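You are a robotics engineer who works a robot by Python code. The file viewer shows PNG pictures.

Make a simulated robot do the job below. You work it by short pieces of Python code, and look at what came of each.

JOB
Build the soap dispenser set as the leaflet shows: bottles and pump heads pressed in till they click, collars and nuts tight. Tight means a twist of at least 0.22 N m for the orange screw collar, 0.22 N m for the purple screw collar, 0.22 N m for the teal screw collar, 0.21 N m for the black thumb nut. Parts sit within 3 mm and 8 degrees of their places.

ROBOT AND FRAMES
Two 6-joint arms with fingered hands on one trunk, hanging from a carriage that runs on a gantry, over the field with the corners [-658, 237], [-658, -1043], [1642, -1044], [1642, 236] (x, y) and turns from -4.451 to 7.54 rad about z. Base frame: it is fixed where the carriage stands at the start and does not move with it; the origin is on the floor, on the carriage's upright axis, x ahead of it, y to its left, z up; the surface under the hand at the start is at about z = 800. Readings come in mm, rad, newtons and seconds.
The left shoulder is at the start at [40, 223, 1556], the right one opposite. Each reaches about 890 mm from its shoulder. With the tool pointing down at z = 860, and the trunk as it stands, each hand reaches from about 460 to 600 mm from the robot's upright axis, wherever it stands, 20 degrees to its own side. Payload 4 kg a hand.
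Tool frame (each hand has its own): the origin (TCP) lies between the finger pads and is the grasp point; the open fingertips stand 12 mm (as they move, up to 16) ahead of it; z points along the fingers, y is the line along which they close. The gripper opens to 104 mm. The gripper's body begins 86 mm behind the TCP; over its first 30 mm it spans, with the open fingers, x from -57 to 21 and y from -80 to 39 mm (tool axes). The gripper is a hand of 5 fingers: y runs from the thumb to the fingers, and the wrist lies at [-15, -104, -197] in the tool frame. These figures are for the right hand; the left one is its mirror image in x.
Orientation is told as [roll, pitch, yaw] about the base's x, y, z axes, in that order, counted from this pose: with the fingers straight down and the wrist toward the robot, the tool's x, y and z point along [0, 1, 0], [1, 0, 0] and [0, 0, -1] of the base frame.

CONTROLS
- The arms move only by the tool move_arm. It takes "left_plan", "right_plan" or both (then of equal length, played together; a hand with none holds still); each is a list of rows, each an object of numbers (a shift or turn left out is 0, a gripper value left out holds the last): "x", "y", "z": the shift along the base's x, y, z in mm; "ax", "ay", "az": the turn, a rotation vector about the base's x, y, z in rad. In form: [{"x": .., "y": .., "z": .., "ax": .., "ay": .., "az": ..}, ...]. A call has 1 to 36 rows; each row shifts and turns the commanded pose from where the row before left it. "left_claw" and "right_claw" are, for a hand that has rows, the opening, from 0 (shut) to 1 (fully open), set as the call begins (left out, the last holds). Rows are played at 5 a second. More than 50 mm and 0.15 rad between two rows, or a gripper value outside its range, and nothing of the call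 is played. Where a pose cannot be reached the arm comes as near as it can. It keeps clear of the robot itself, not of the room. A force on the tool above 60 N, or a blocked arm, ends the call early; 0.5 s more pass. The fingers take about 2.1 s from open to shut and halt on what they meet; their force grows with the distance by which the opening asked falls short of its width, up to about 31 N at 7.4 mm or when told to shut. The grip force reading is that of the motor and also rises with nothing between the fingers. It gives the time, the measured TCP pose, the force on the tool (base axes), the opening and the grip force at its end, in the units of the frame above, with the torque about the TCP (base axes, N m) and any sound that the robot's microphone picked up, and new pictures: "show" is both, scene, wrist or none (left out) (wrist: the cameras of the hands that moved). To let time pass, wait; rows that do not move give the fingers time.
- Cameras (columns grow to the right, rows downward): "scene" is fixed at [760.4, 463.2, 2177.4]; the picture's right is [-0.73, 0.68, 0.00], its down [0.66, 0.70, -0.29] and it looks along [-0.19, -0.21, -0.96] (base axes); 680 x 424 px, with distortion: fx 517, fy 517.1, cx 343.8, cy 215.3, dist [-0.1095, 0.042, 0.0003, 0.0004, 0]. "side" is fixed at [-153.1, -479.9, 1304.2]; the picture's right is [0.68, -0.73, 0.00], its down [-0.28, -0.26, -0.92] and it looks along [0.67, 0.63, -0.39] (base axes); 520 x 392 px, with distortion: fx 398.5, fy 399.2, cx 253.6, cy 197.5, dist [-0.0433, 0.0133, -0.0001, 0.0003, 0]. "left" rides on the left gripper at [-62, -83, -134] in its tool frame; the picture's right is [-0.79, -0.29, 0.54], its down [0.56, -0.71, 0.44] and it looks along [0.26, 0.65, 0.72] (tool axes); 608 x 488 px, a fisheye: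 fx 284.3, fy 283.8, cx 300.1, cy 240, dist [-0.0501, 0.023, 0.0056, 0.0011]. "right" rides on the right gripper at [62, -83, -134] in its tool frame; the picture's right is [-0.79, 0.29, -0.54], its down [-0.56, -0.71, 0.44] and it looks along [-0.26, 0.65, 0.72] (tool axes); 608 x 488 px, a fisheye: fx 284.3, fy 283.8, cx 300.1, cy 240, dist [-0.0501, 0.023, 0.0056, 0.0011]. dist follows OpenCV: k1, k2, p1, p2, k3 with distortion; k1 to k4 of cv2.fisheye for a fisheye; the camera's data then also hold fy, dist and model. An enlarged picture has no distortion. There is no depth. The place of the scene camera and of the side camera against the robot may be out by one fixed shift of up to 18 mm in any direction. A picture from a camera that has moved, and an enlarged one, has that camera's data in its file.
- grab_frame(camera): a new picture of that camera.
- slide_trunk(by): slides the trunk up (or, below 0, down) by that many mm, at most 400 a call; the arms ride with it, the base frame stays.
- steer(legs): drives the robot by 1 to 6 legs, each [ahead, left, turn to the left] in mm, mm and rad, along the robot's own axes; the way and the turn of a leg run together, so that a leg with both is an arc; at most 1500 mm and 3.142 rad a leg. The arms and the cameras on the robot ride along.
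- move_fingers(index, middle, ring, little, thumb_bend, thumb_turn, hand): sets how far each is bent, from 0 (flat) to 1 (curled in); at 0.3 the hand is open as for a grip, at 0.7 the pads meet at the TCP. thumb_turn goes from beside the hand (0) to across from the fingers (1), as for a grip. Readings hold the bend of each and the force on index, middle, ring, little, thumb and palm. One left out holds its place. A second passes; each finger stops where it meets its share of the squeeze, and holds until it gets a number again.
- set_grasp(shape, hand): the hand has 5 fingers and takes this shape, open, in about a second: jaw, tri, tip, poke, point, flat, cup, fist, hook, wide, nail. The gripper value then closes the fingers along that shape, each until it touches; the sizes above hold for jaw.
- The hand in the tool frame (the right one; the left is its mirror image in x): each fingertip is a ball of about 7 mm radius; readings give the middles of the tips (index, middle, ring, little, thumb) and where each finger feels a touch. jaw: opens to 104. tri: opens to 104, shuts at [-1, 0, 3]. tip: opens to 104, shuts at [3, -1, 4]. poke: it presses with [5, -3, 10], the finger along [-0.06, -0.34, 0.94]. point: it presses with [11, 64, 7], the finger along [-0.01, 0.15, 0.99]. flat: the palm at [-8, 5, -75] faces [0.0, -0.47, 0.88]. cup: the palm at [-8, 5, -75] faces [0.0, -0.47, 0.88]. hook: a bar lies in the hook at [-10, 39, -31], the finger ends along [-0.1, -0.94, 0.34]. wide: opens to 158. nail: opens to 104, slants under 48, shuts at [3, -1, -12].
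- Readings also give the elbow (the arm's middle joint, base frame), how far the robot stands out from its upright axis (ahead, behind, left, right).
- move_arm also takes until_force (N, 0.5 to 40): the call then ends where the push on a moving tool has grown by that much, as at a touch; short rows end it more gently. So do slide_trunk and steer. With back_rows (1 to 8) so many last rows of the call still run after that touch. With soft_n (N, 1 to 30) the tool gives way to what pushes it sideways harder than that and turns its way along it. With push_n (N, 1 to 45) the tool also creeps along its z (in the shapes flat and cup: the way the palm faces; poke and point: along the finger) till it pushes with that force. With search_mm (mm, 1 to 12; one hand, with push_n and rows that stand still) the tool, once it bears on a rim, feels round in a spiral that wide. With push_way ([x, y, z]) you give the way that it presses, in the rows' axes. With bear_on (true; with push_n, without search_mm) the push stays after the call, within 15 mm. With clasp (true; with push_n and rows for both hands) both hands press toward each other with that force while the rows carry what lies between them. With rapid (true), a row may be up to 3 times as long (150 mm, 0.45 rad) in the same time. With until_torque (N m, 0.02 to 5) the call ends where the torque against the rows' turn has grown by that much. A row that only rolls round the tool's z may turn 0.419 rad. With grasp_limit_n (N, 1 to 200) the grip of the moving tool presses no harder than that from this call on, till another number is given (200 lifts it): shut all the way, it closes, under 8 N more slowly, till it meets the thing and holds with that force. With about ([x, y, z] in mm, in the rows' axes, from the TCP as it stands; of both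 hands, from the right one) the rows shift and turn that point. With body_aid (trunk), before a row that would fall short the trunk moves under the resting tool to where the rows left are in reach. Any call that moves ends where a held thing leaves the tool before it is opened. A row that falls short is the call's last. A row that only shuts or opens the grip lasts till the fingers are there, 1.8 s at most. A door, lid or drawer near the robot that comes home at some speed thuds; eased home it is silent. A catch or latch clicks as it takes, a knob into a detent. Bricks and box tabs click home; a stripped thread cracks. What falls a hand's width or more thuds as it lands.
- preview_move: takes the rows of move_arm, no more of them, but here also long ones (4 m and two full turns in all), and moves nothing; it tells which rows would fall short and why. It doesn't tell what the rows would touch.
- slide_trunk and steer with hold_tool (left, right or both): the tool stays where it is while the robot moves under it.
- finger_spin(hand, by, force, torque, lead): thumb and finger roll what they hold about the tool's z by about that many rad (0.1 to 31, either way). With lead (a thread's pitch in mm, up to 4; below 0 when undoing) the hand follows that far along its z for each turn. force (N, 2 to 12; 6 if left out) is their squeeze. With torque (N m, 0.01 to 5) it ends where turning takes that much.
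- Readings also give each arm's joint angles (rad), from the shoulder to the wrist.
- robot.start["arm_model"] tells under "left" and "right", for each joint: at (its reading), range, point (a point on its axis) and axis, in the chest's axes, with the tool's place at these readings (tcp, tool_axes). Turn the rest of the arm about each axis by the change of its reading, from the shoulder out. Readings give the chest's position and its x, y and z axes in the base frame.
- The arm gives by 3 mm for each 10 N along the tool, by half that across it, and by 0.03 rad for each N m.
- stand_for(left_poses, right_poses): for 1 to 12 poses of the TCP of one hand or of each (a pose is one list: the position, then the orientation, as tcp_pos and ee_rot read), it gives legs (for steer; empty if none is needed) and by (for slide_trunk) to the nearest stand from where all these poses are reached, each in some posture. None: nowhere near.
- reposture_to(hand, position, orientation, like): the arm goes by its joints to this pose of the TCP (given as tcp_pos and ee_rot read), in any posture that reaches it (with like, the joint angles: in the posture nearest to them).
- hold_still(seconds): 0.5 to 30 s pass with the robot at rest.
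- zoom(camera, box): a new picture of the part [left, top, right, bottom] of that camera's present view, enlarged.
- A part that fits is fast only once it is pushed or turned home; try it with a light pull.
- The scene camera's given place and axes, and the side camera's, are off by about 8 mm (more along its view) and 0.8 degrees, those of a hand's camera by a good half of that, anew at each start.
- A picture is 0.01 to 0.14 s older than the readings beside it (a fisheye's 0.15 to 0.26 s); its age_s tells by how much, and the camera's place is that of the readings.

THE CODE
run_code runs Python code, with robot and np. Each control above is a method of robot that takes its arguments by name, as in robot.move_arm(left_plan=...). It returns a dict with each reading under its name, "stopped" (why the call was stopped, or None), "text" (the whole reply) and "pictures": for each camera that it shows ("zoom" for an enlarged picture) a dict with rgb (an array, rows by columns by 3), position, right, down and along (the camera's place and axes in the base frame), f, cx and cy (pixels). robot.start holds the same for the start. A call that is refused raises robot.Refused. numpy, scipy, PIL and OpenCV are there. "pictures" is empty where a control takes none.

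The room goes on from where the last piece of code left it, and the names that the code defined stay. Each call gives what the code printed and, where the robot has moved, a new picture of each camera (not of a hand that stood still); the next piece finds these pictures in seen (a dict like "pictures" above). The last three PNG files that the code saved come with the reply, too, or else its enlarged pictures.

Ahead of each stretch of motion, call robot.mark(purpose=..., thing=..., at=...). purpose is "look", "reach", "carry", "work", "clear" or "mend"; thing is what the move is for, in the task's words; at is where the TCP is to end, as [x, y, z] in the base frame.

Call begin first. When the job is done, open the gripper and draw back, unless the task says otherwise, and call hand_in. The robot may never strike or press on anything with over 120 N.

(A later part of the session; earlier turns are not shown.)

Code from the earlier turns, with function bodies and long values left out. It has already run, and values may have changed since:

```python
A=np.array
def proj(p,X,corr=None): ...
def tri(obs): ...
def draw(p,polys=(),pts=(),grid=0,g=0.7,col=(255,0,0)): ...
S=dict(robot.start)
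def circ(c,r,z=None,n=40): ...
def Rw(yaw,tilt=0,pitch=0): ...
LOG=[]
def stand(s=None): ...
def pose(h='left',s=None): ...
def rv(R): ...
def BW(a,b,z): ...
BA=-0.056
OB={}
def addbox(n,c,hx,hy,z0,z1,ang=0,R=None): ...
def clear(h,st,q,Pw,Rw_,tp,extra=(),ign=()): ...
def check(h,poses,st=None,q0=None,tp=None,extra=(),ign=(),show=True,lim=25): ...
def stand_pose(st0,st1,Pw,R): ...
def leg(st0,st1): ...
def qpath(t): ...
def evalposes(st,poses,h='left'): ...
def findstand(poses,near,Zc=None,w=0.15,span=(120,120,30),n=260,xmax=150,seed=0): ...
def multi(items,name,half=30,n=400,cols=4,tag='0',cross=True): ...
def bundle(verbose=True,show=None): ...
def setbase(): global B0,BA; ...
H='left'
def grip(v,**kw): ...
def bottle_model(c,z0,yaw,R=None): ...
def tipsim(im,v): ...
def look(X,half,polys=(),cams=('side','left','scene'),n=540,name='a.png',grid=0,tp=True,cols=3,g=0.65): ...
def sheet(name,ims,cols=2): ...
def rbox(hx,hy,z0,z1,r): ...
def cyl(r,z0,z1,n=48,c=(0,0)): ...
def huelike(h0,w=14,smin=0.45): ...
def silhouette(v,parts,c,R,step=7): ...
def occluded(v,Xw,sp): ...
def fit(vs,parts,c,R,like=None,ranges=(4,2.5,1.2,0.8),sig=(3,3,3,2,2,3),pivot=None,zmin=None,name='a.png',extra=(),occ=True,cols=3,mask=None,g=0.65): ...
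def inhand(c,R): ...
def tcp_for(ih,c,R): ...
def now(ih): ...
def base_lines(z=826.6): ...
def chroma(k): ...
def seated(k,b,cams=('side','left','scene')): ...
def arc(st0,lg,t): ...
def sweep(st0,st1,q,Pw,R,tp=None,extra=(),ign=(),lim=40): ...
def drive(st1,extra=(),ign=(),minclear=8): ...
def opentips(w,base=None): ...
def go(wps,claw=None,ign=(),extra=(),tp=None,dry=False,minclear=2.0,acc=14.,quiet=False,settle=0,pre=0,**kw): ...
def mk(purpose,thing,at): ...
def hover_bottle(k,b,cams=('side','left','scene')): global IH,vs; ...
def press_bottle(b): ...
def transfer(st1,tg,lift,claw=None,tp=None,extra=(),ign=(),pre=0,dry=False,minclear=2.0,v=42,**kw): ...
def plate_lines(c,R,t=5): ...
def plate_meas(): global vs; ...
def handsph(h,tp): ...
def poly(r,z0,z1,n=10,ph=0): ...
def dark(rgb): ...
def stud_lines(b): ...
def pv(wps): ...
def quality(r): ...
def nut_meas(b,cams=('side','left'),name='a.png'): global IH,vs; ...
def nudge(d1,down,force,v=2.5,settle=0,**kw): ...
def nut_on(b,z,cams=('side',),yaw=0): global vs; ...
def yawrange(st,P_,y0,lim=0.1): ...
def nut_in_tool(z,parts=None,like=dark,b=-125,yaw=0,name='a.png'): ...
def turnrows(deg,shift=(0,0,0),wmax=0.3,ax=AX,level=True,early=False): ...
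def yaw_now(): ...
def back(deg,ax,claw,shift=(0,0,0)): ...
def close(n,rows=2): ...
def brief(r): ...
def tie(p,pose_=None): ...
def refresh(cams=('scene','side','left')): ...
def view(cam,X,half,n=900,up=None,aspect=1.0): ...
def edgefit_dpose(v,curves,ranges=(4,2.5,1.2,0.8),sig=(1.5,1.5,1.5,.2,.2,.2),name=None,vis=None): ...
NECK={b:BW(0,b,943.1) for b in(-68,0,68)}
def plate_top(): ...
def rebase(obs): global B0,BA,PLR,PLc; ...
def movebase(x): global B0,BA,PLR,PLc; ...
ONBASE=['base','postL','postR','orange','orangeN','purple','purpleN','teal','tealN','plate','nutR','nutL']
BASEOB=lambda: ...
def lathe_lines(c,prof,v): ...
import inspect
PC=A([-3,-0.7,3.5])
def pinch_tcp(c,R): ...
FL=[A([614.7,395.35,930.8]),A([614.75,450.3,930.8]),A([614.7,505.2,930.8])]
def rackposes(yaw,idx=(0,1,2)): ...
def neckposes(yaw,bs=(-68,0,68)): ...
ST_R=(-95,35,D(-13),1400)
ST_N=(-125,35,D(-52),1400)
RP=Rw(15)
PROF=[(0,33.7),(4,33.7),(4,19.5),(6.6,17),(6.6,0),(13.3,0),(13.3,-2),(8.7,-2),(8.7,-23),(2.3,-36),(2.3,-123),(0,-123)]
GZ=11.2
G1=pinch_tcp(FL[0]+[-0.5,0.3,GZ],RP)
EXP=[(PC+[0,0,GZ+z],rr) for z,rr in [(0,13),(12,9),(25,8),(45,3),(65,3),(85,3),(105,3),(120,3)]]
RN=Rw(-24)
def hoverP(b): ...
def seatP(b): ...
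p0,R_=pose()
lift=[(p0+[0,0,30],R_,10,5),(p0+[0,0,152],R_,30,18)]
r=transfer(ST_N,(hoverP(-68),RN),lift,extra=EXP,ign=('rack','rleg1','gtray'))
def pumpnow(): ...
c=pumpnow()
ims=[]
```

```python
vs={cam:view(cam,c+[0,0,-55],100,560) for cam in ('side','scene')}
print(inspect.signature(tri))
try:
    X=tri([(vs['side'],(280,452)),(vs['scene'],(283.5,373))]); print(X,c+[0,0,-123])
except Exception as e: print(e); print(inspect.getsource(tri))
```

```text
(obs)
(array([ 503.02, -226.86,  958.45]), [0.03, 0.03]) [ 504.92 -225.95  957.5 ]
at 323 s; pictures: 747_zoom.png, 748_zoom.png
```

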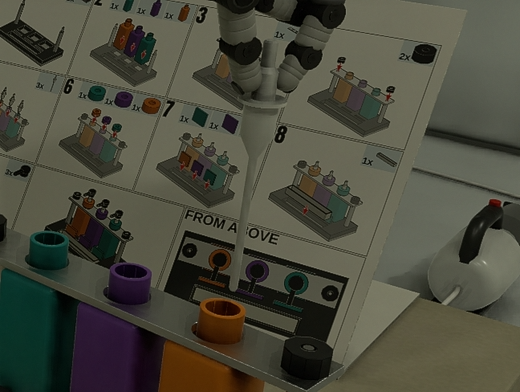

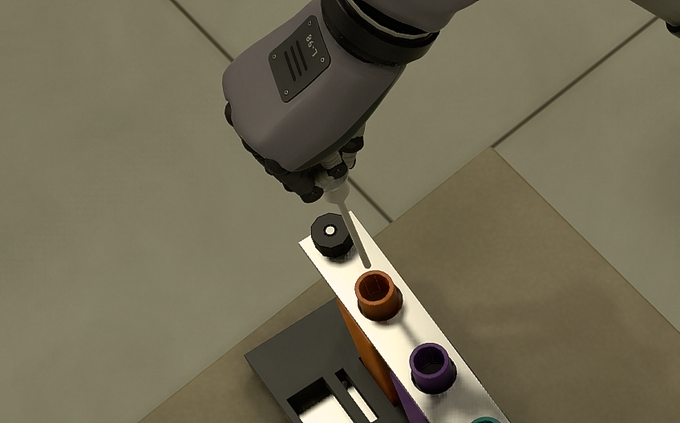

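```python
p0,R_=pose(); d=A([3.4,5.8,0])
IGN=('orangeN','orange','plate','purpleN','purple','tealN','teal')
r=go([(p0+d+[0,0,-7],R_,5,3),(p0+d+[0,0,-30],R_,10,5),(p0+d+[0,0,-97],R_,18)],acc=5,settle=0)
refresh()
def pumplook(b,dz=-10,hf=45):
    c=pumpnow(); ims=[]; vs={}
    for cam in ('side','left','scene'):
        v=view(cam,c+[0,0,dz],hf,560); vs[cam]=v; ims.append(tipsim(draw(v,lathe_lines(A([NECK[b][0],NECK[b][1],c[2]]),PROF,v)+[circ(NECK[b],10.2)]),v))
    sheet('a.png',ims,3); print('pump by kinematics',c,c-NECK[b]); return vs
vs=pumplook(-68,-18)
```

```text
left 10 rows; unreachable [] margins [1.54 0.48 0.82 2.65 0.38 2.53] min|q6| 1.37 max dq 0.05 near: {}
t 325.6 stop: None | tcp [511.5, -218.9, 996.9] rot [  0.1   0.5 -23.9] F [0.5, 0.4, -1.0] M [-0.02, 0.04, 0.03] w 8.6 gf 8.1 [7.2, 0.0, 0.0, 0.0, 7.0, 0.0]
   >> left joints allow a turn about the tool's z of: [2.269, -1.92]
   off target [ 1.3 -1.2 -1.3] [ 0.1   0.08 -0.  ]
pump by kinematics [ 509.62 -221.34  982.2 ] [ 2.71 -0.54 39.1 ]
at 326 s; pictures: scene, left, side, a.png
```

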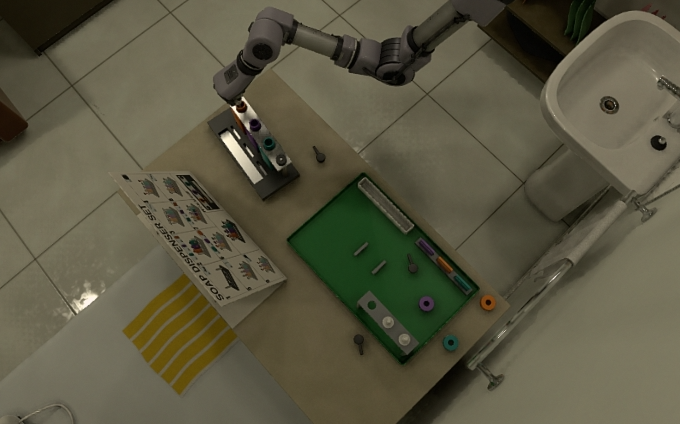

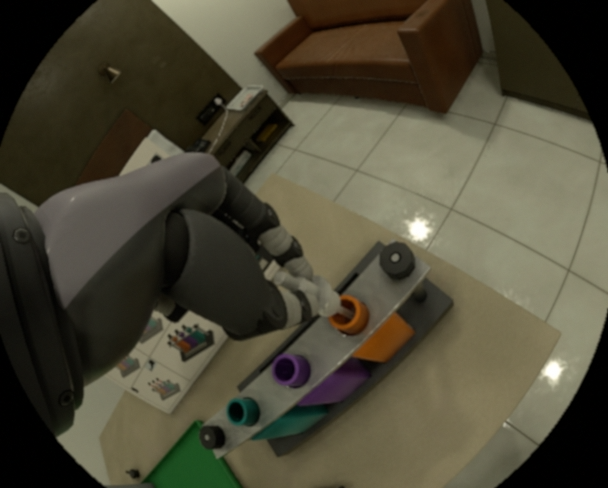

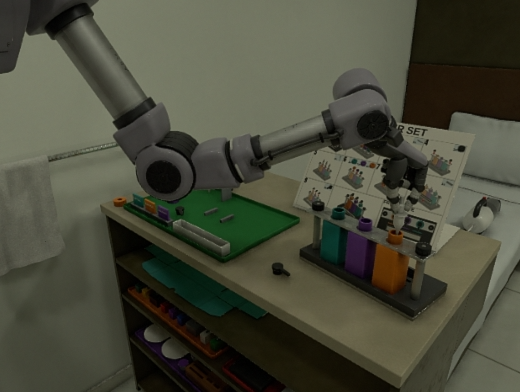

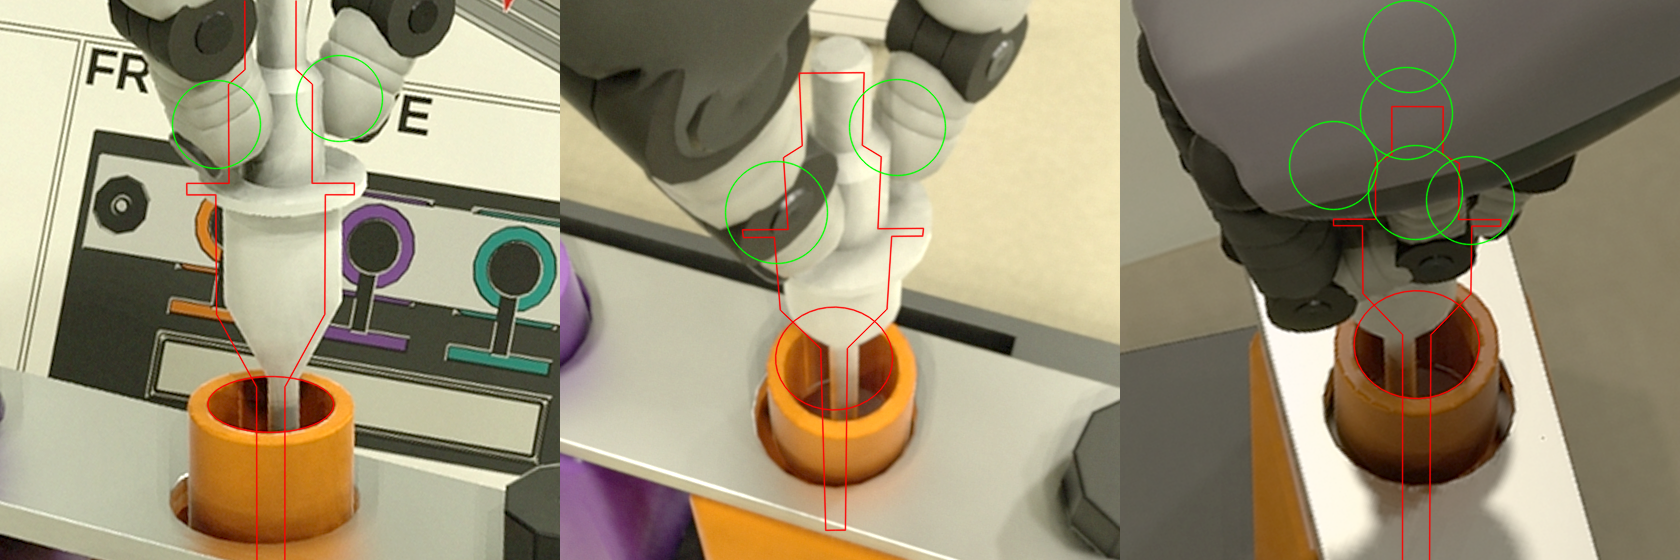

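```python
def lateral(obs,X):
    """obs: [(view, px offset in columns)] -> xy offset of a point near X"""
    M=[];y=[]
    for v,dp in obs:
        u0=proj(v,A(X,float)); M.append([(proj(v,A(X,float)+e)-u0)[0] for e in (A([1.,0,0]),A([0,1.,0]))]); y.append(dp)
    return np.linalg.lstsq(A(M),A(y,float),rcond=None)[0]
e=lateral([(vs['side'],12),(vs['scene'],-15.5)],NECK[-68]); print(e)
r=nudge([-e[0]*0.85,-e[1]*0.85,-5],36,2.5,v=5)
brief(r)
refresh(); vs=pumplook(-68,0,40)
```

```text
[ 2.25 -1.2 ]
left 11 rows; unreachable [] margins [1.51 0.48 0.97 2.63 0.64 2.5 ] min|q6| 1.25 max dq 0.01 near: {'orangeN': (1.7, 'hand27', 10), 'plate': (19.0, 'hand27', 10)}
t 328.6 stop: stopped in row 11 (left hand): the force on the tool changed by as much as was asked; the commanded pose now lies on the row's line, as far along as the tool got | tcp [508.1, -218.8, 960.6] rot [  0.    0.3 -23.9] F [0.3, 0.7, 1.4] M [-0.02, -0.02, -0.03] w 9.5 gf 8.0 [7.3, 0.0, 0.0, 0.0, 7.6, 0.0]
   >> left joints allow a turn about the tool's z of: [2.094, -1.745] / stopped in row 11 (left hand): the force on the tool changed by as much as was asked; the commanded pose now lies on the row's line, as far along as the tool got
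   off target [-1.49 -0.92  4.7 ] [-0.1  -0.08  0.  ]
t 328.6 yaw -23.9 z 960.6 toolF [ 0.76 -0.02 -1.4 ] Mz -0.03 w 9.5 [7.3, 0.0, 0.0, 0.0, 7.6, 0.0] | stopped in row 11 (left hand): the force on the tool changed by as muc []
pump by kinematics [ 506.22 -221.25  945.9 ] [-0.69 -0.44  2.8 ]
at 329 s; pictures: scene, left, side, a.png
```

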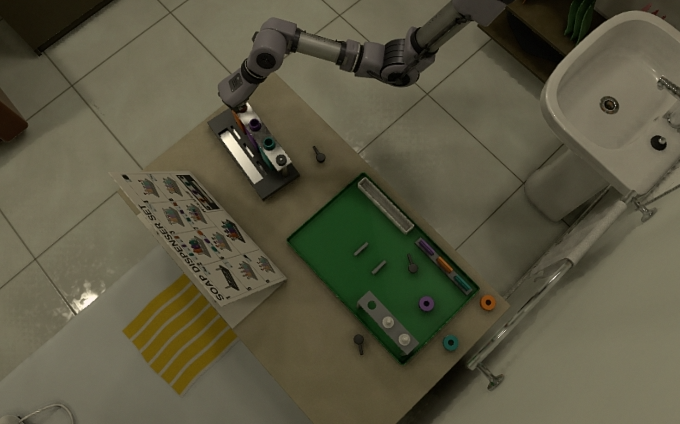

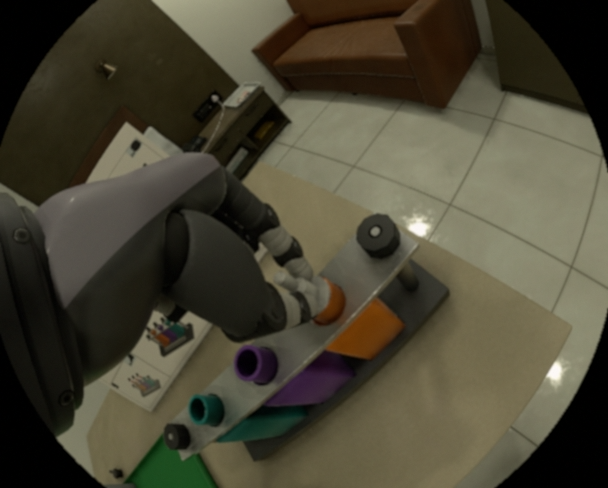

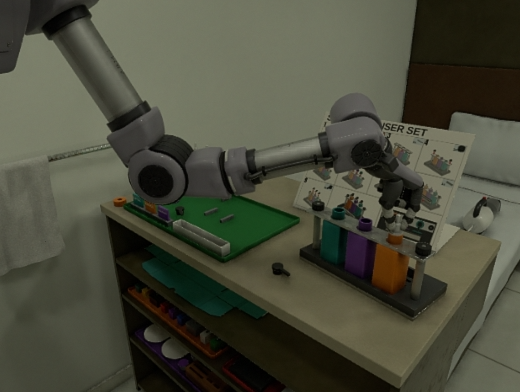

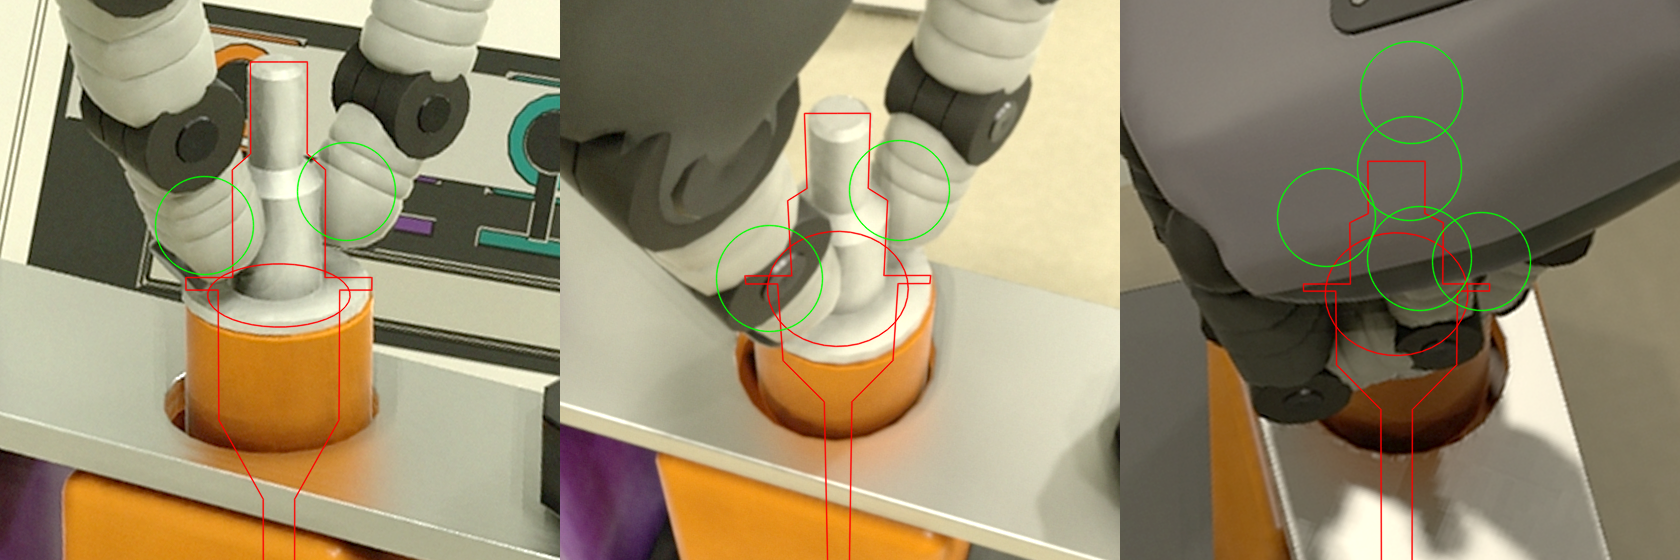

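```python
def addpump(b,n):
    addbox(n,NECK[b],7,7,943,979,BA); ONBASE.append(n)
def topump(i,b,n):
    G=pinch_tcp(FL[i]+[-0.3,0.2,GZ],RP); p0,R_=pose()
    mk('clear','pump',p0+[0,0,55])
    lift=[(p0+[0,0,58],R_,22,18)]
    tp=opentips(30)
    pe,Re=stand_pose(ST_R,stand(),G+[0,0,56],RP)
    ps=go(lift+[(pe,Re,42)],tp=tp,dry=True); addpump(b,n)
    q,bad=check(H,ps,tp=tp); mc=sweep(stand(),ST_R,q,pe,Re,tp=tp); assert mc>8 and not bad
    r=go(lift+[(pe,Re,42)],claw=0.30,tp=tp,pre=2,ign=(n,'orangeN','purpleN','tealN')); assert not r['stopped']
    mk('reach','pump',G)
    drive(ST_R); print(pose()[0]-(G+[0,0,56]),yaw_now())
    refresh(); ims=[]
    for c in ('side','left'):
        v=view(c,FL[i]+[0,0,35],60,540); ims.append(tipsim(draw(v,lathe_lines(FL[i],PROF,v)),v))
    v=view('side',NECK[b]+[0,0,10],40,540); ims.append(draw(v,lathe_lines(NECK[b]+[0,0,2],PROF[:7],v)))
    sheet('a.png',ims,3); return G
G2=topump(1,-68,'pumpO')
```

```text
left 10 rows; unreachable [] margins [1.51 0.47 0.93 2.59 0.59 2.51] min|q6| 1.14 max dq 0.10 near: {'orangeN': (19.2, 'hand27', 0)}
left 10 rows; unreachable [] margins [1.51 0.47 0.93 2.59 0.59 2.51] min|q6| 1.14 max dq 0.10 near: {'orangeN': (19.2, 'hand27', 0), 'pumpO': (5.5, 'hand27', 0)}
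sweep [25.64 16.15  0.69] near: {'pu2': (29.6, 'l:hand27', 1.0)}
left 10 rows; unreachable [] margins [1.51 0.47 0.93 2.59 0.59 2.51] min|q6| 1.14 max dq 0.10 near: {}
t 332.5 stop: None | tcp [688.9, -91.3, 1001.0] rot [ -0.1   0.1 -24.5] F [0.3, 0.2, -0.2] M [-0.02, -0.02, 0.03] w 31.8 gf 0.1 [0.1, 0.0, 0.0, 0.0, 0.0, 0.0]
   >> left joints allow a turn about the tool's z of: [1.047, -1.396]
   off target [ 0.12  2.38 -1.2 ] [-0.    0.13  0.09]
sweep [25.64 16.15  0.69] near: {'pu2': (27.9, 'l:hand11', 1.0)}
t 334.9 stop: None | tcp [614.8, 452.0, 1000.8] rot [-0.1  0.  14.7] F [-0.3, -0.2, 0.5] M [0.01, -0.02, 0.03] w 31.8 gf 0.0 [0.1, 0.1, 0.0, 0.0, 0.0, 0.1]
   stand [ -95.1   35.8  -13.3 1401. ]
[ 0.45 -1.58 -0.7 ] 14.725015334862157
at 335 s; pictures: scene, right, left, side, a.png
```

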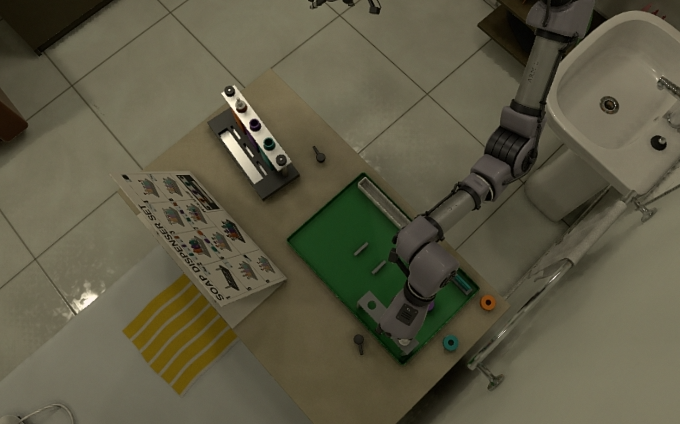

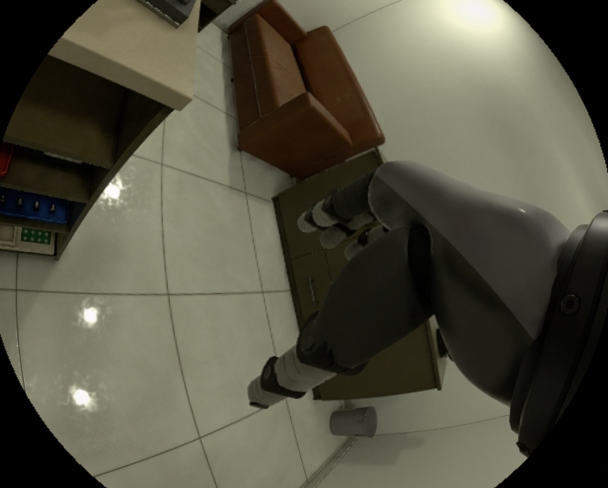

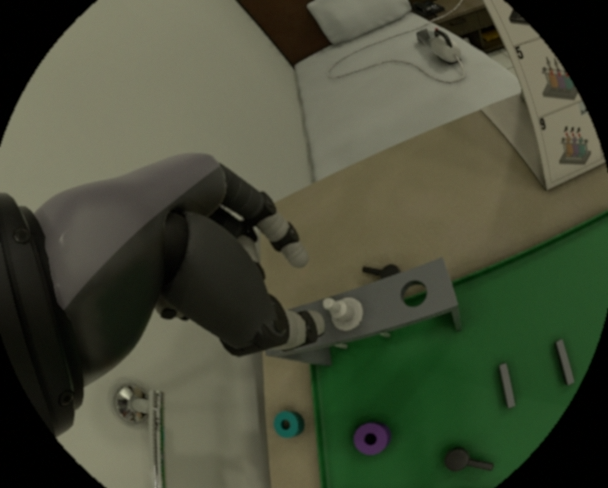

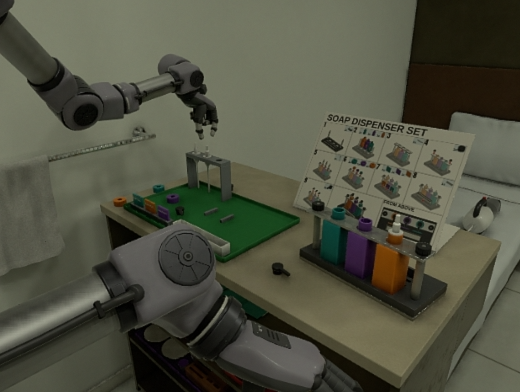

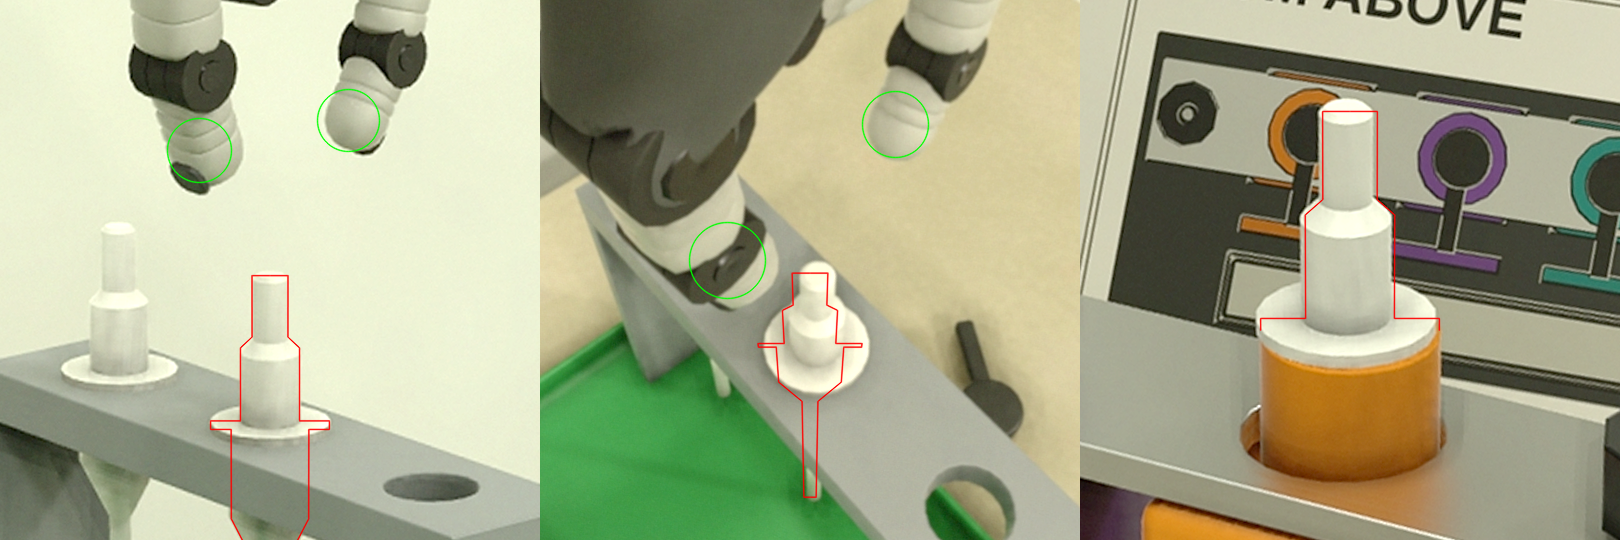

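```python
def pickpump(i,n):
    G=pinch_tcp(FL[i]+[0,-0.2,GZ],RP)
    r=go([(G+[0,0,28],RP,16,14),(G,RP,10)],ign=(n,'rack'),acc=6,minclear=0)
    r=close(8); brief(r); print(S['left_fingertips'])
    refresh(('side','left')); ims=[]
    for c in ('side','left'):
        v=view(c,FL[i]+[0,0,15],45,540); ims.append(tipsim(draw(v,lathe_lines(FL[i],PROF,v)),v))
    sheet('a.png',ims,3); OB.pop(n,None)
pickpump(1,'pu2')
```

```text
left 6 rows; unreachable [] margins [1.65 0.9  1.   2.59 0.9  2.68] min|q6| 0.97 max dq 0.03 near: {'pu3': (16.9, 'hand21', 5)}
t 336.5 stop: None | tcp [614.6, 451.9, 944.0] rot [-0.1  0.1 14.9] F [0.3, 1.0, 0.3] M [0.01, 0.03, -0.05] w 31.8 gf 0.1 [0.1, 0.0, 0.0, 0.0, 0.0, 0.0]
   >> left joints allow a turn about the tool's z of: [0.873, -1.047]
   off target [-0.05 -1.28 -1.5 ] [-0.07  0.04 -0.1 ]
t 338.2 yaw 14.9 z 944.2 toolF [-0.35  0.94 -0.2 ] Mz -0.01 w 9.2 [5.2, 0.0, 0.1, 0.0, 5.2, 0.0] |  []
[[-5.9, 10.3, 4.1], [9.6, -4.0, -51.4], [25.8, -7.6, -58.8], [42.2, -9.9, -65.6], [1.9, -11.7, 2.4]]
at 338 s; pictures: scene, left, side, a.png
```

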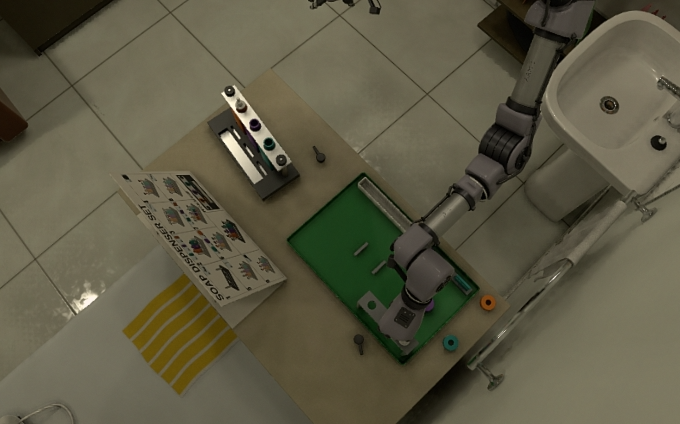

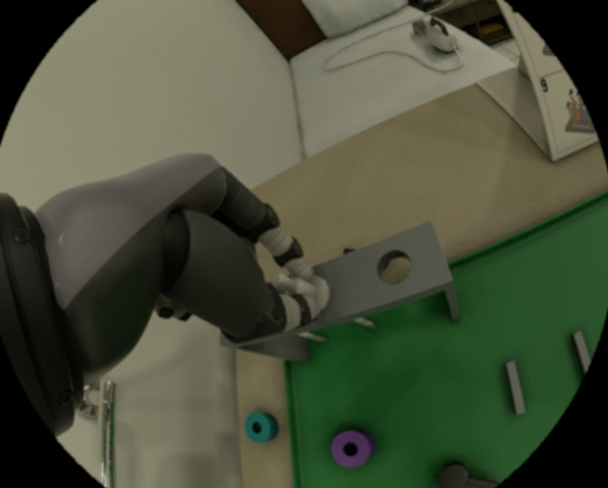

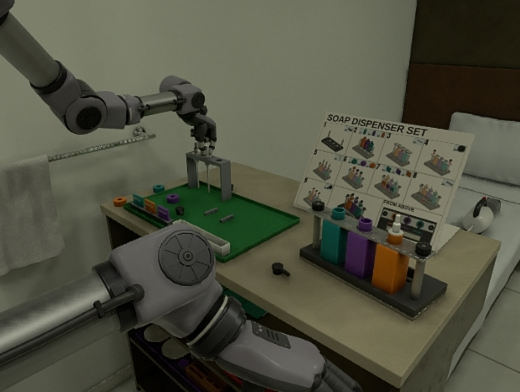

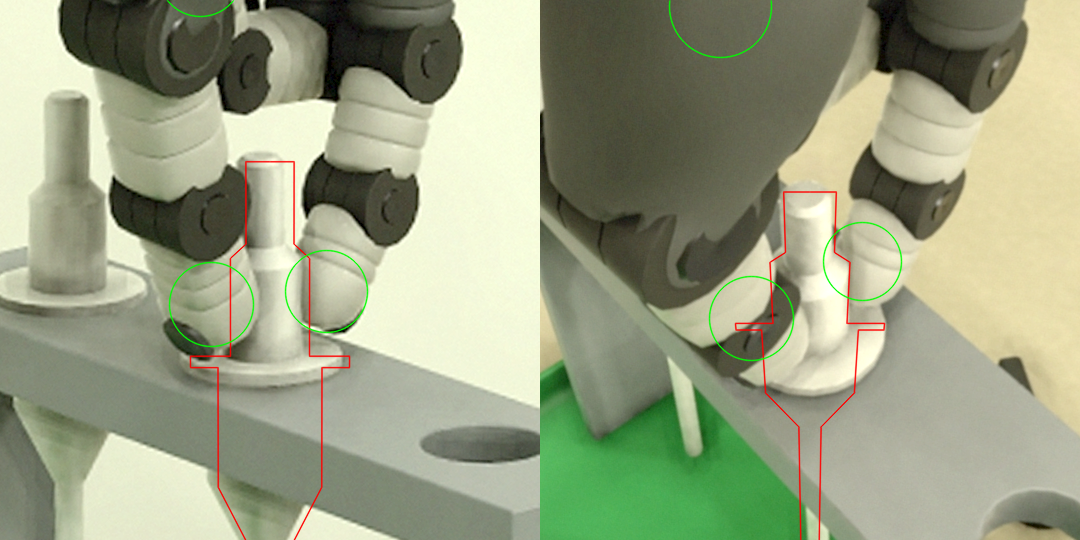

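```python
def carrypump(b):
    mk('carry','pump',seatP(b)); p0,R_=pose()
    lift=[(p0+[0,0,30],R_,10,5),(p0+[0,0,152],R_,30,18)]
    r=transfer(ST_N,(hoverP(b),RN),lift,extra=EXP,ign=('rack','rleg1','rleg2','gtray'))
    print(pose()[0]-hoverP(b),yaw_now(),S['left_fingertips'])
    refresh(); c=pumpnow(); ims=[]; vs={}
    for cam in ('side','left','scene'):
        v=view(cam,c+[0,0,-105],50,560); vs[cam]=v; ims.append(draw(v,lathe_lines(c,PROF,v)+[circ(NECK[b],10.2)]))
    sheet('a.png',ims,3); print('tip by kinematics',c+[0,0,-123],c+[0,0,-123]-NECK[b]); return c,vs
c,vs=carrypump(0)
```

```text
arm first to [ 521.78  292.82 1095.8 ] [ 0.  0. 15.]
left 14 rows; unreachable [] margins [1.53 0.67 0.63 2.54 0.32 2.53] min|q6| 1.00 max dq 0.13 near: {'table': (14.2, 'held', 0), 'pu3': (23.8, 'hand21', 0)}
sweep [-25.12 -17.29  -0.68] near: {'postL': (20.5, 'l:held', 0.71), 'nutL': (18.9, 'l:held', 0.75), 'plate': (32.4, 'l:held', 1.0), 'tealN': (15.1, 'l:held', 0.88), 'teal': (39.1, 'l:held', 0.88), 'purpleN': (15.1, 'l:held', 1.0), 'purple': (39.1, 'l:held', 1.0)}
left 14 rows; unreachable [] margins [1.53 0.67 0.63 2.54 0.32 2.53] min|q6| 1.00 max dq 0.13 near: {'table': (14.2, 'held', 0), 'pu3': (23.8, 'hand21', 0)}
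t 341.5 stop: None | tcp [521.4, 294.2, 1097.0] rot [ 0.  -0.1 14.9] F [0.0, -0.2, 0.3] M [-0.01, -0.02, -0.04] w 8.0 gf 8.2 [6.8, 0.0, 0.1, 0.1, 6.9, 0.1]
   >> left joints allow a turn about the tool's z of: [1.92, -1.047]
   off target [-0.38  1.38  1.2 ] [ 0.01 -0.06  0.15]
sweep [-25.18 -17.2   -0.68] near: {'nutL': (20.1, 'l:held', 0.75), 'postL': (21.6, 'l:held', 0.75), 'plate': (33.6, 'l:held', 1.0), 'tealN': (16.3, 'l:held', 0.88), 'purpleN': (16.3, 'l:held', 1.0)}
t 343.8 stop: None | tcp [515.4, -151.9, 1096.3] rot [ -0.1  -0.1 -24.2] F [-0.6, -0.6, -0.5] M [0.02, 0.0, -0.01] w 7.7 gf 8.1 [7.0, 0.0, 0.0, 0.0, 7.0, 0.0]
   stand [-124.7   34.4  -52.2 1400.3]
[-1.45 -1.07  1.5 ] -24.236114734033823 [[-6.0, 9.5, 4.0], [9.9, -3.7, -57.6], [27.4, -3.7, -65.0], [42.0, -6.9, -70.8], [-1.3, -11.8, 2.7]]
tip by kinematics [ 513.53 -154.35  958.6 ] [-1.45 -1.07 15.5 ]
at 344 s; pictures: scene, right, left, side, a.png
```

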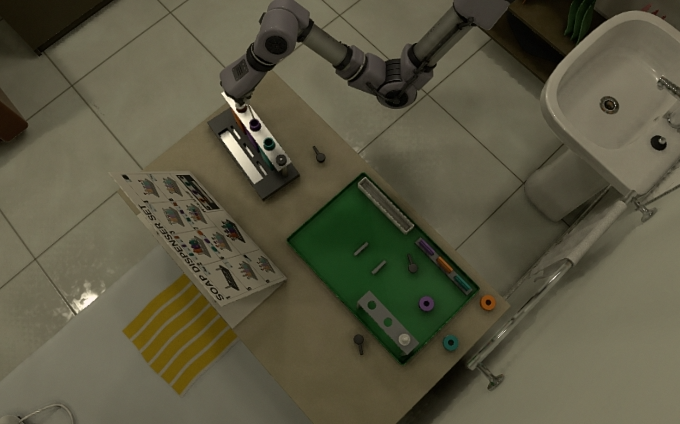

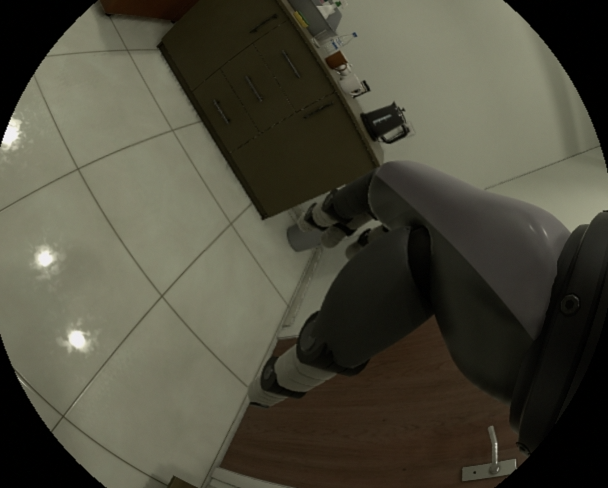

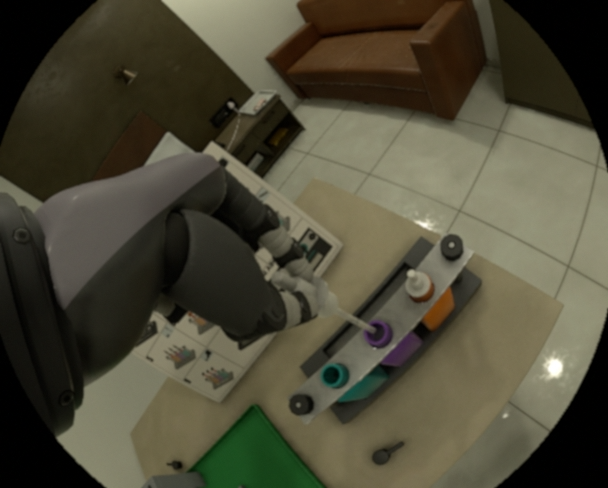

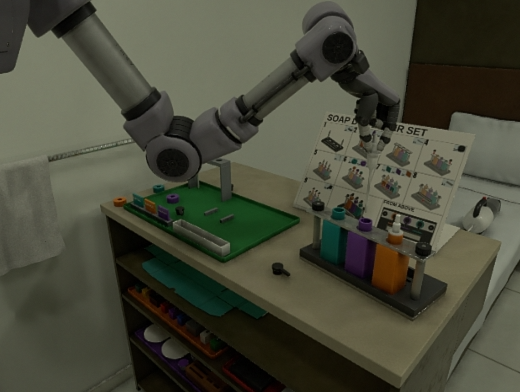

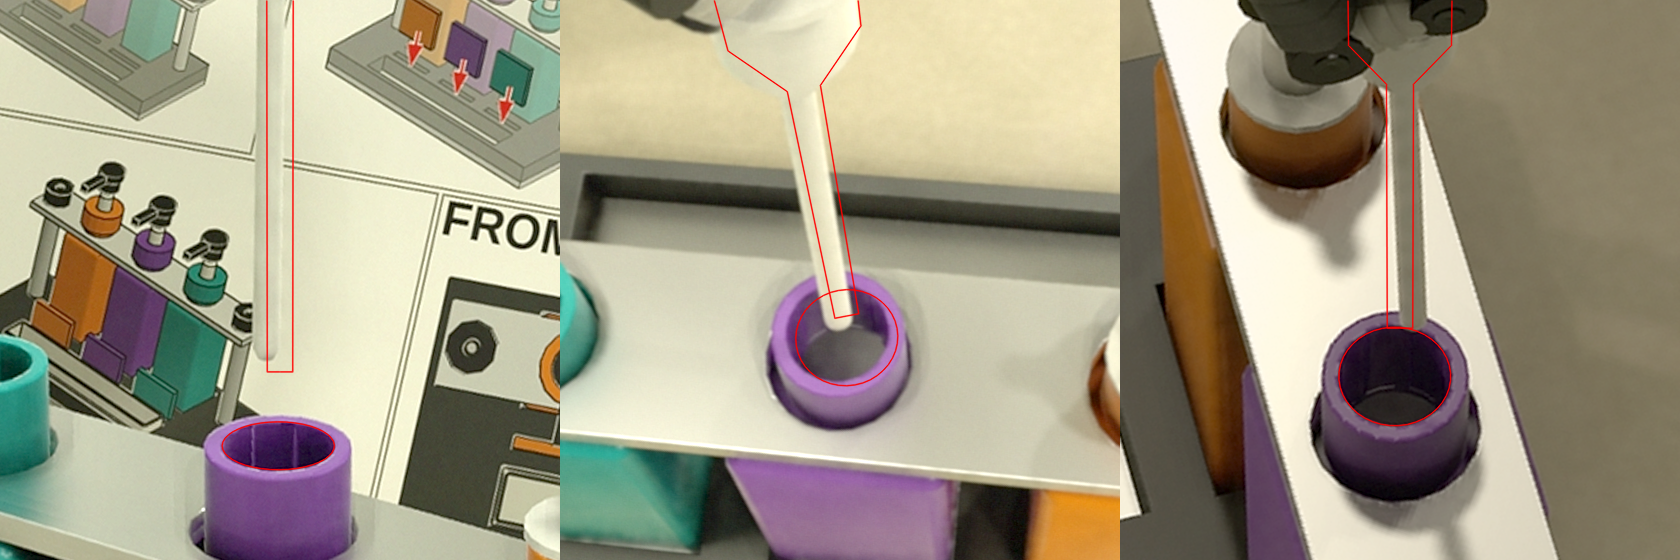

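```python
def feed(b,c,tipoff,bodyoff):
    et=lateral([(vs['side'],tipoff[0]),(vs['scene'],tipoff[1])],c+[0,0,-123]); eb=lateral([(vs['side'],bodyoff[0]),(vs['scene'],bodyoff[1])],c+[0,0,-35])
    print('tip',c[:2]+et-NECK[b][:2],'body',c[:2]+eb-NECK[b][:2])
    d=np.r_[NECK[b][:2]-c[:2]-eb,0]; p0,R_=pose(); dz=NECK[b][2]+40-c[2]
    r=go([(p0+d+[0,0,-9],R_,6,3),(p0+d+[0,0,dz],R_,18)],acc=5)
    refresh(); return pumplook(b,-18)
vs=feed(0,c,(-14,13),(-7,6))
```

```text
tip [-3.2   0.89] body [-2.15 -0.06]
left 9 rows; unreachable [] margins [1.4  0.64 0.63 2.8  0.33 2.51] min|q6| 1.40 max dq 0.05 near: {}
t 345.9 stop: None | tcp [518.4, -152.1, 998.4] rot [  0.1   0.1 -24.3] F [-0.4, 0.2, 0.3] M [-0.01, -0.03, -0.01] w 6.9 gf 7.8 [7.0, 0.0, 0.0, 0.0, 7.0, 0.0]
   >> left joints allow a turn about the tool's z of: [2.269, -1.571]
   off target [ 0.85 -0.26  0.6 ] [ 0.18  0.11 -0.06]
pump by kinematics [ 516.52 -154.54  983.7 ] [ 1.54 -1.25 40.6 ]
at 346 s; pictures: scene, left, side, a.png
```

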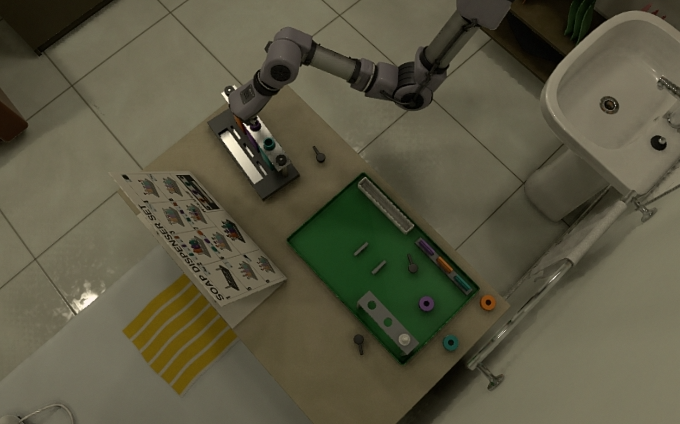

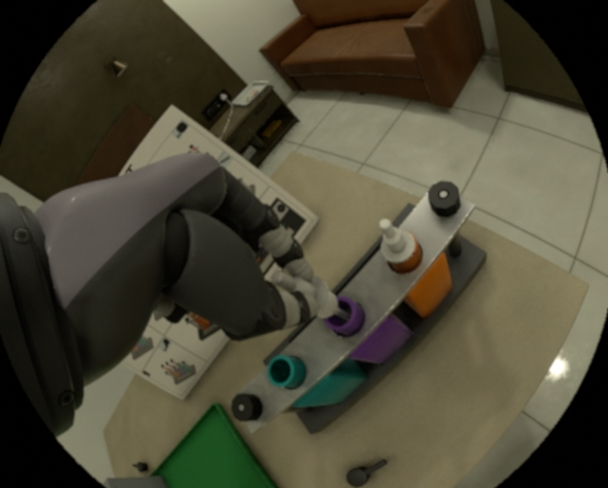

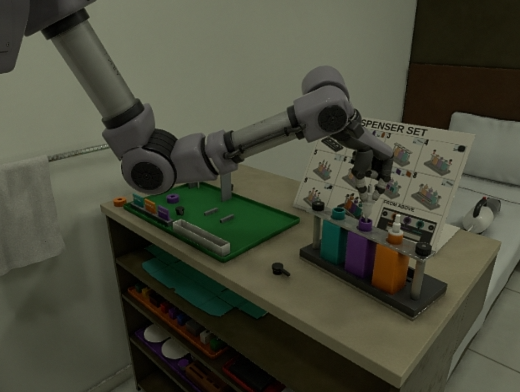

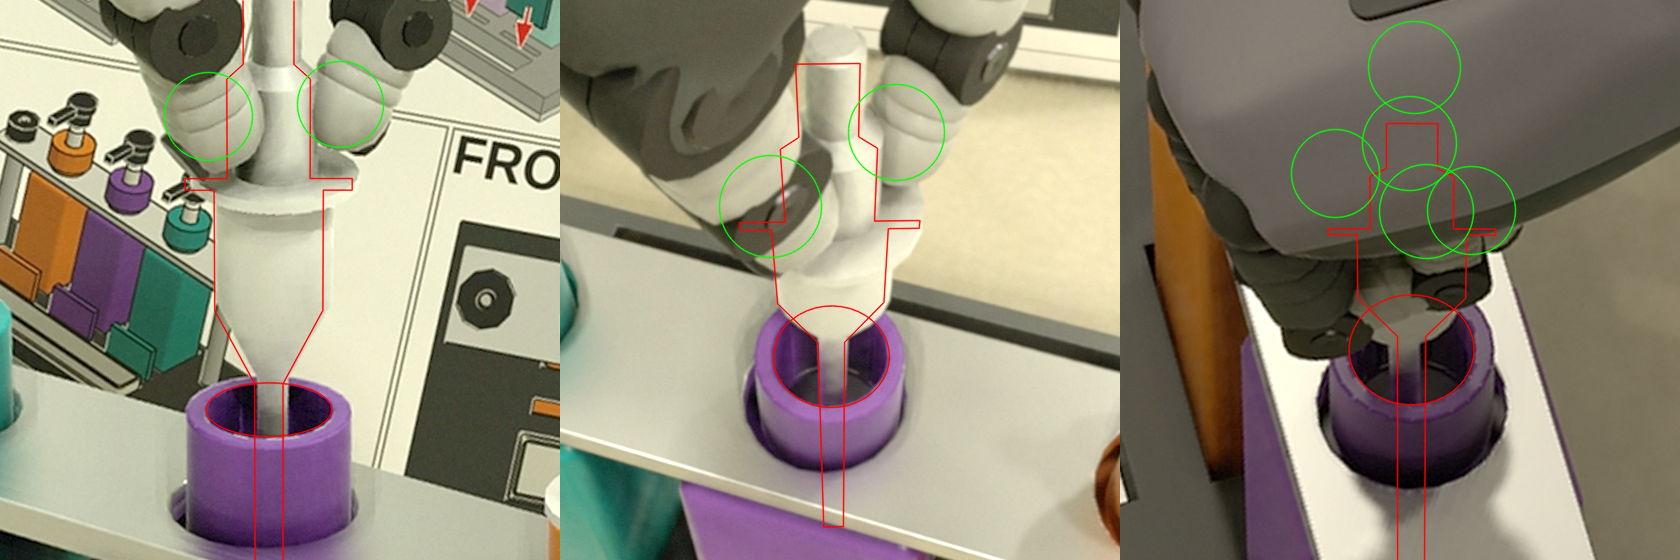

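```python
def seatpump(b,off):
    e=lateral([(vs['side'],off[0]),(vs['scene'],off[1])],NECK[b]); print(e)
    r=nudge([-e[0]*0.8,-e[1]*0.8,-5],38,2.5,v=5); brief(r)
    refresh(); return pumplook(b,0,40)
vs=seatpump(0,(5,-5))
```

```text
[ 0.64 -0.59]
left 11 rows; unreachable [] margins [1.36 0.62 0.79 2.78 0.6  2.5 ] min|q6| 1.28 max dq 0.01 near: {'purpleN': (1.2, 'hand11', 10), 'plate': (18.5, 'hand11', 10)}
t 348.9 stop: stopped in row 11 (left hand): the force on the tool changed by as much as was asked; the commanded pose now lies on the row's line, as far along as the tool got | tcp [518.7, -151.0, 959.0] rot [  0.    0.  -24.2] F [-0.7, 0.4, 1.8] M [-0.02, 0.02, -0.01] w 6.8 gf 7.5 [7.3, 0.0, 0.0, 0.1, 7.4, 0.0]
   >> left joints allow a turn about the tool's z of: [2.443, -2.269] / heard: pop / stopped in row 11 (left hand): the force on the tool changed by as much as was asked; the commanded pose now lies on the row's line, as far along as the tool got
   off target [0.81 0.63 3.6 ] [-0.1  -0.08  0.06]
t 348.9 yaw -24.2 z 959.0 toolF [ 0.08 -0.8  -1.8 ] Mz -0.01 w 6.8 [7.3, 0.0, 0.0, 0.1, 7.4, 0.0] | stopped in row 11 (left hand): the force on the tool changed by as muc ['heard: pop']
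pump by kinematics [ 516.83 -153.45  944.3 ] [ 1.84 -0.16  1.2 ]
at 349 s; pictures: scene, left, side, a.png
```

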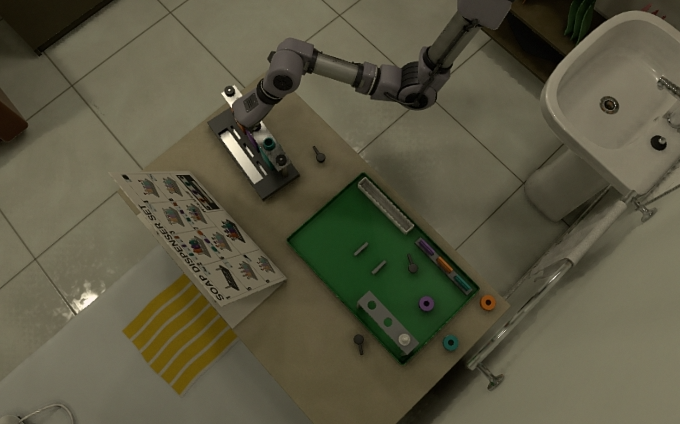

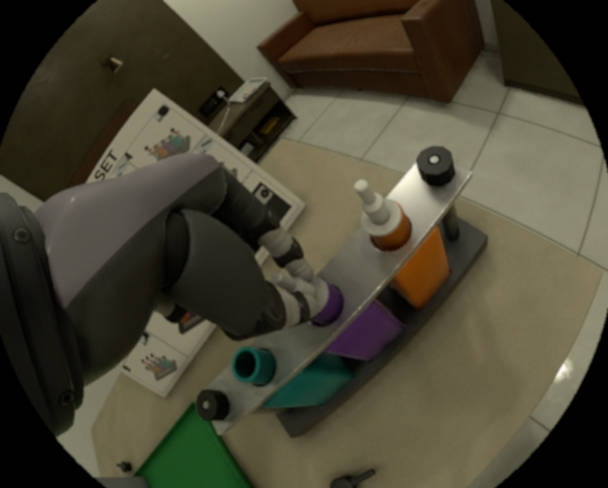

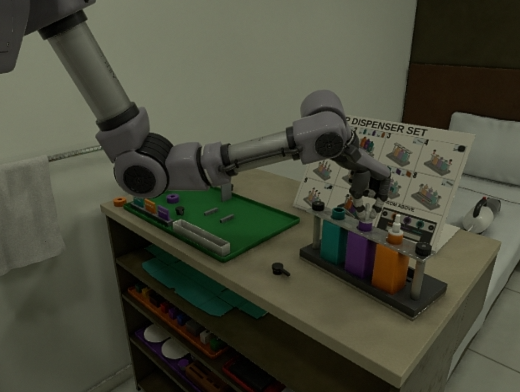

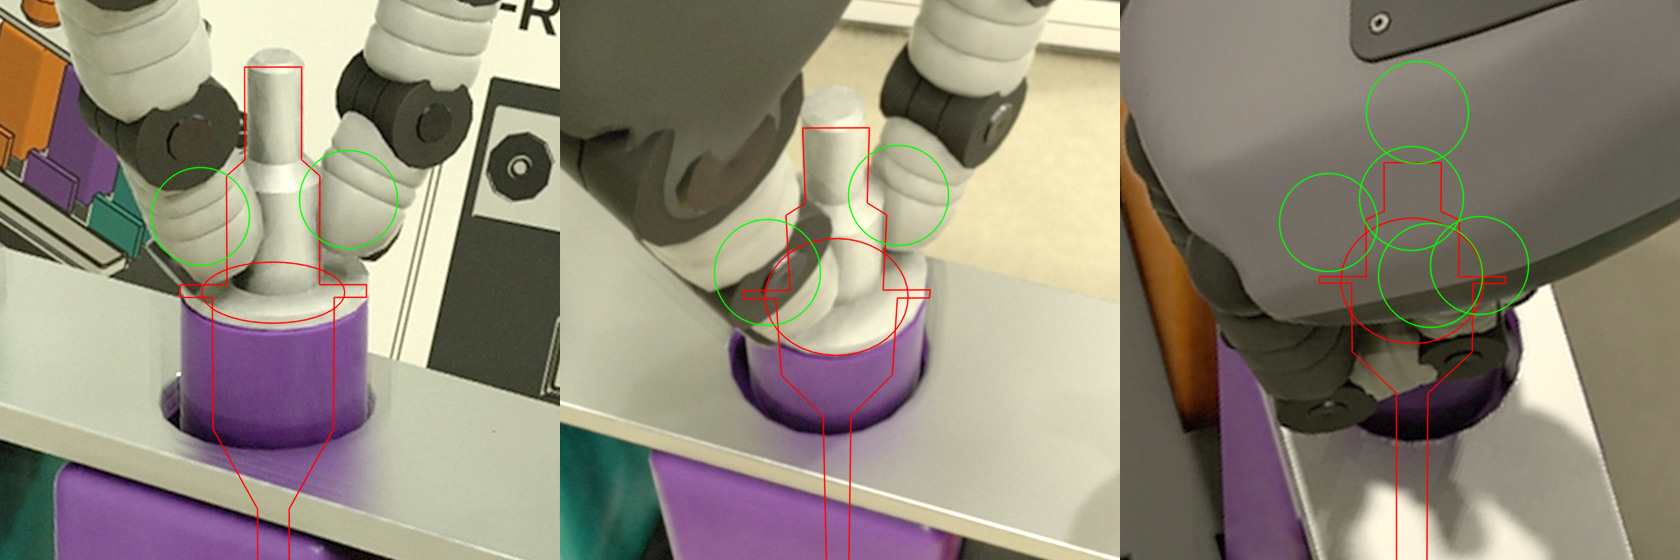

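```python
for l in LOG:
    h=[x for x in l['text'].splitlines() if 'heard' in x]
    if h: print(l['time_s'],h,l['left_tcp_pos'],l['left_force'],(l['stopped'] or '')[:50])
print(S['text'][-600:])
ims=[]
for b in (-68,0):
    v=view('side',NECK[b]+[0,0,12],32,700); ims.append(draw(v,lathe_lines(NECK[b]+[0,0,2],PROF[:7],v)+[circ(NECK[b]+[0,0,35.7],3.2)]))
sheet('a.png',ims,2)
```

```text
19.3 ['heard: snap'] [504.7, -223.0, 907.5] [-3.1, 1.2, 6.4] 
40.4 ['heard: snap'] [508.2, -158.5, 907.7] [-2.3, 1.7, 5.2] 
57.6 ['heard: snap'] [512.5, -87.2, 906.5] [-4.0, 0.1, 8.2] 
348.9 ['heard: pop'] [518.7, -151.0, 959.0] [-0.7, 0.4, 1.8] stopped in row 11 (left hand): the force on the to
6]]
right_joint angles: [-0.654, 0.133, 0.0, 2.328, 2.529, 1.164, -2.59]
right_elbow: [-424.6, -14.9, 1110.7]
left joints allow a turn about the tool's z of: [2.443, -2.269]
trunk travel left (down, up): [-574.0, 226.0]
robot x, y, heading: [-122.4, 33.5, -0.913]
stands out: [583.0, 209.0, 460.0, 375.0]
chest position: [-124.8, 34.2, 1400.3]
chest axes: [[0.6121, -0.7908, 0.0001], [0.7908, 0.6121, 0.0], [-0.0001, 0.0, 1.0]]
heard: pop
stopped in row 11 (left hand): the force on the tool changed by as much as was asked; the commanded pose now lies on the row's line, as far along as the tool got
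at 349 s; pictures: a.png
```

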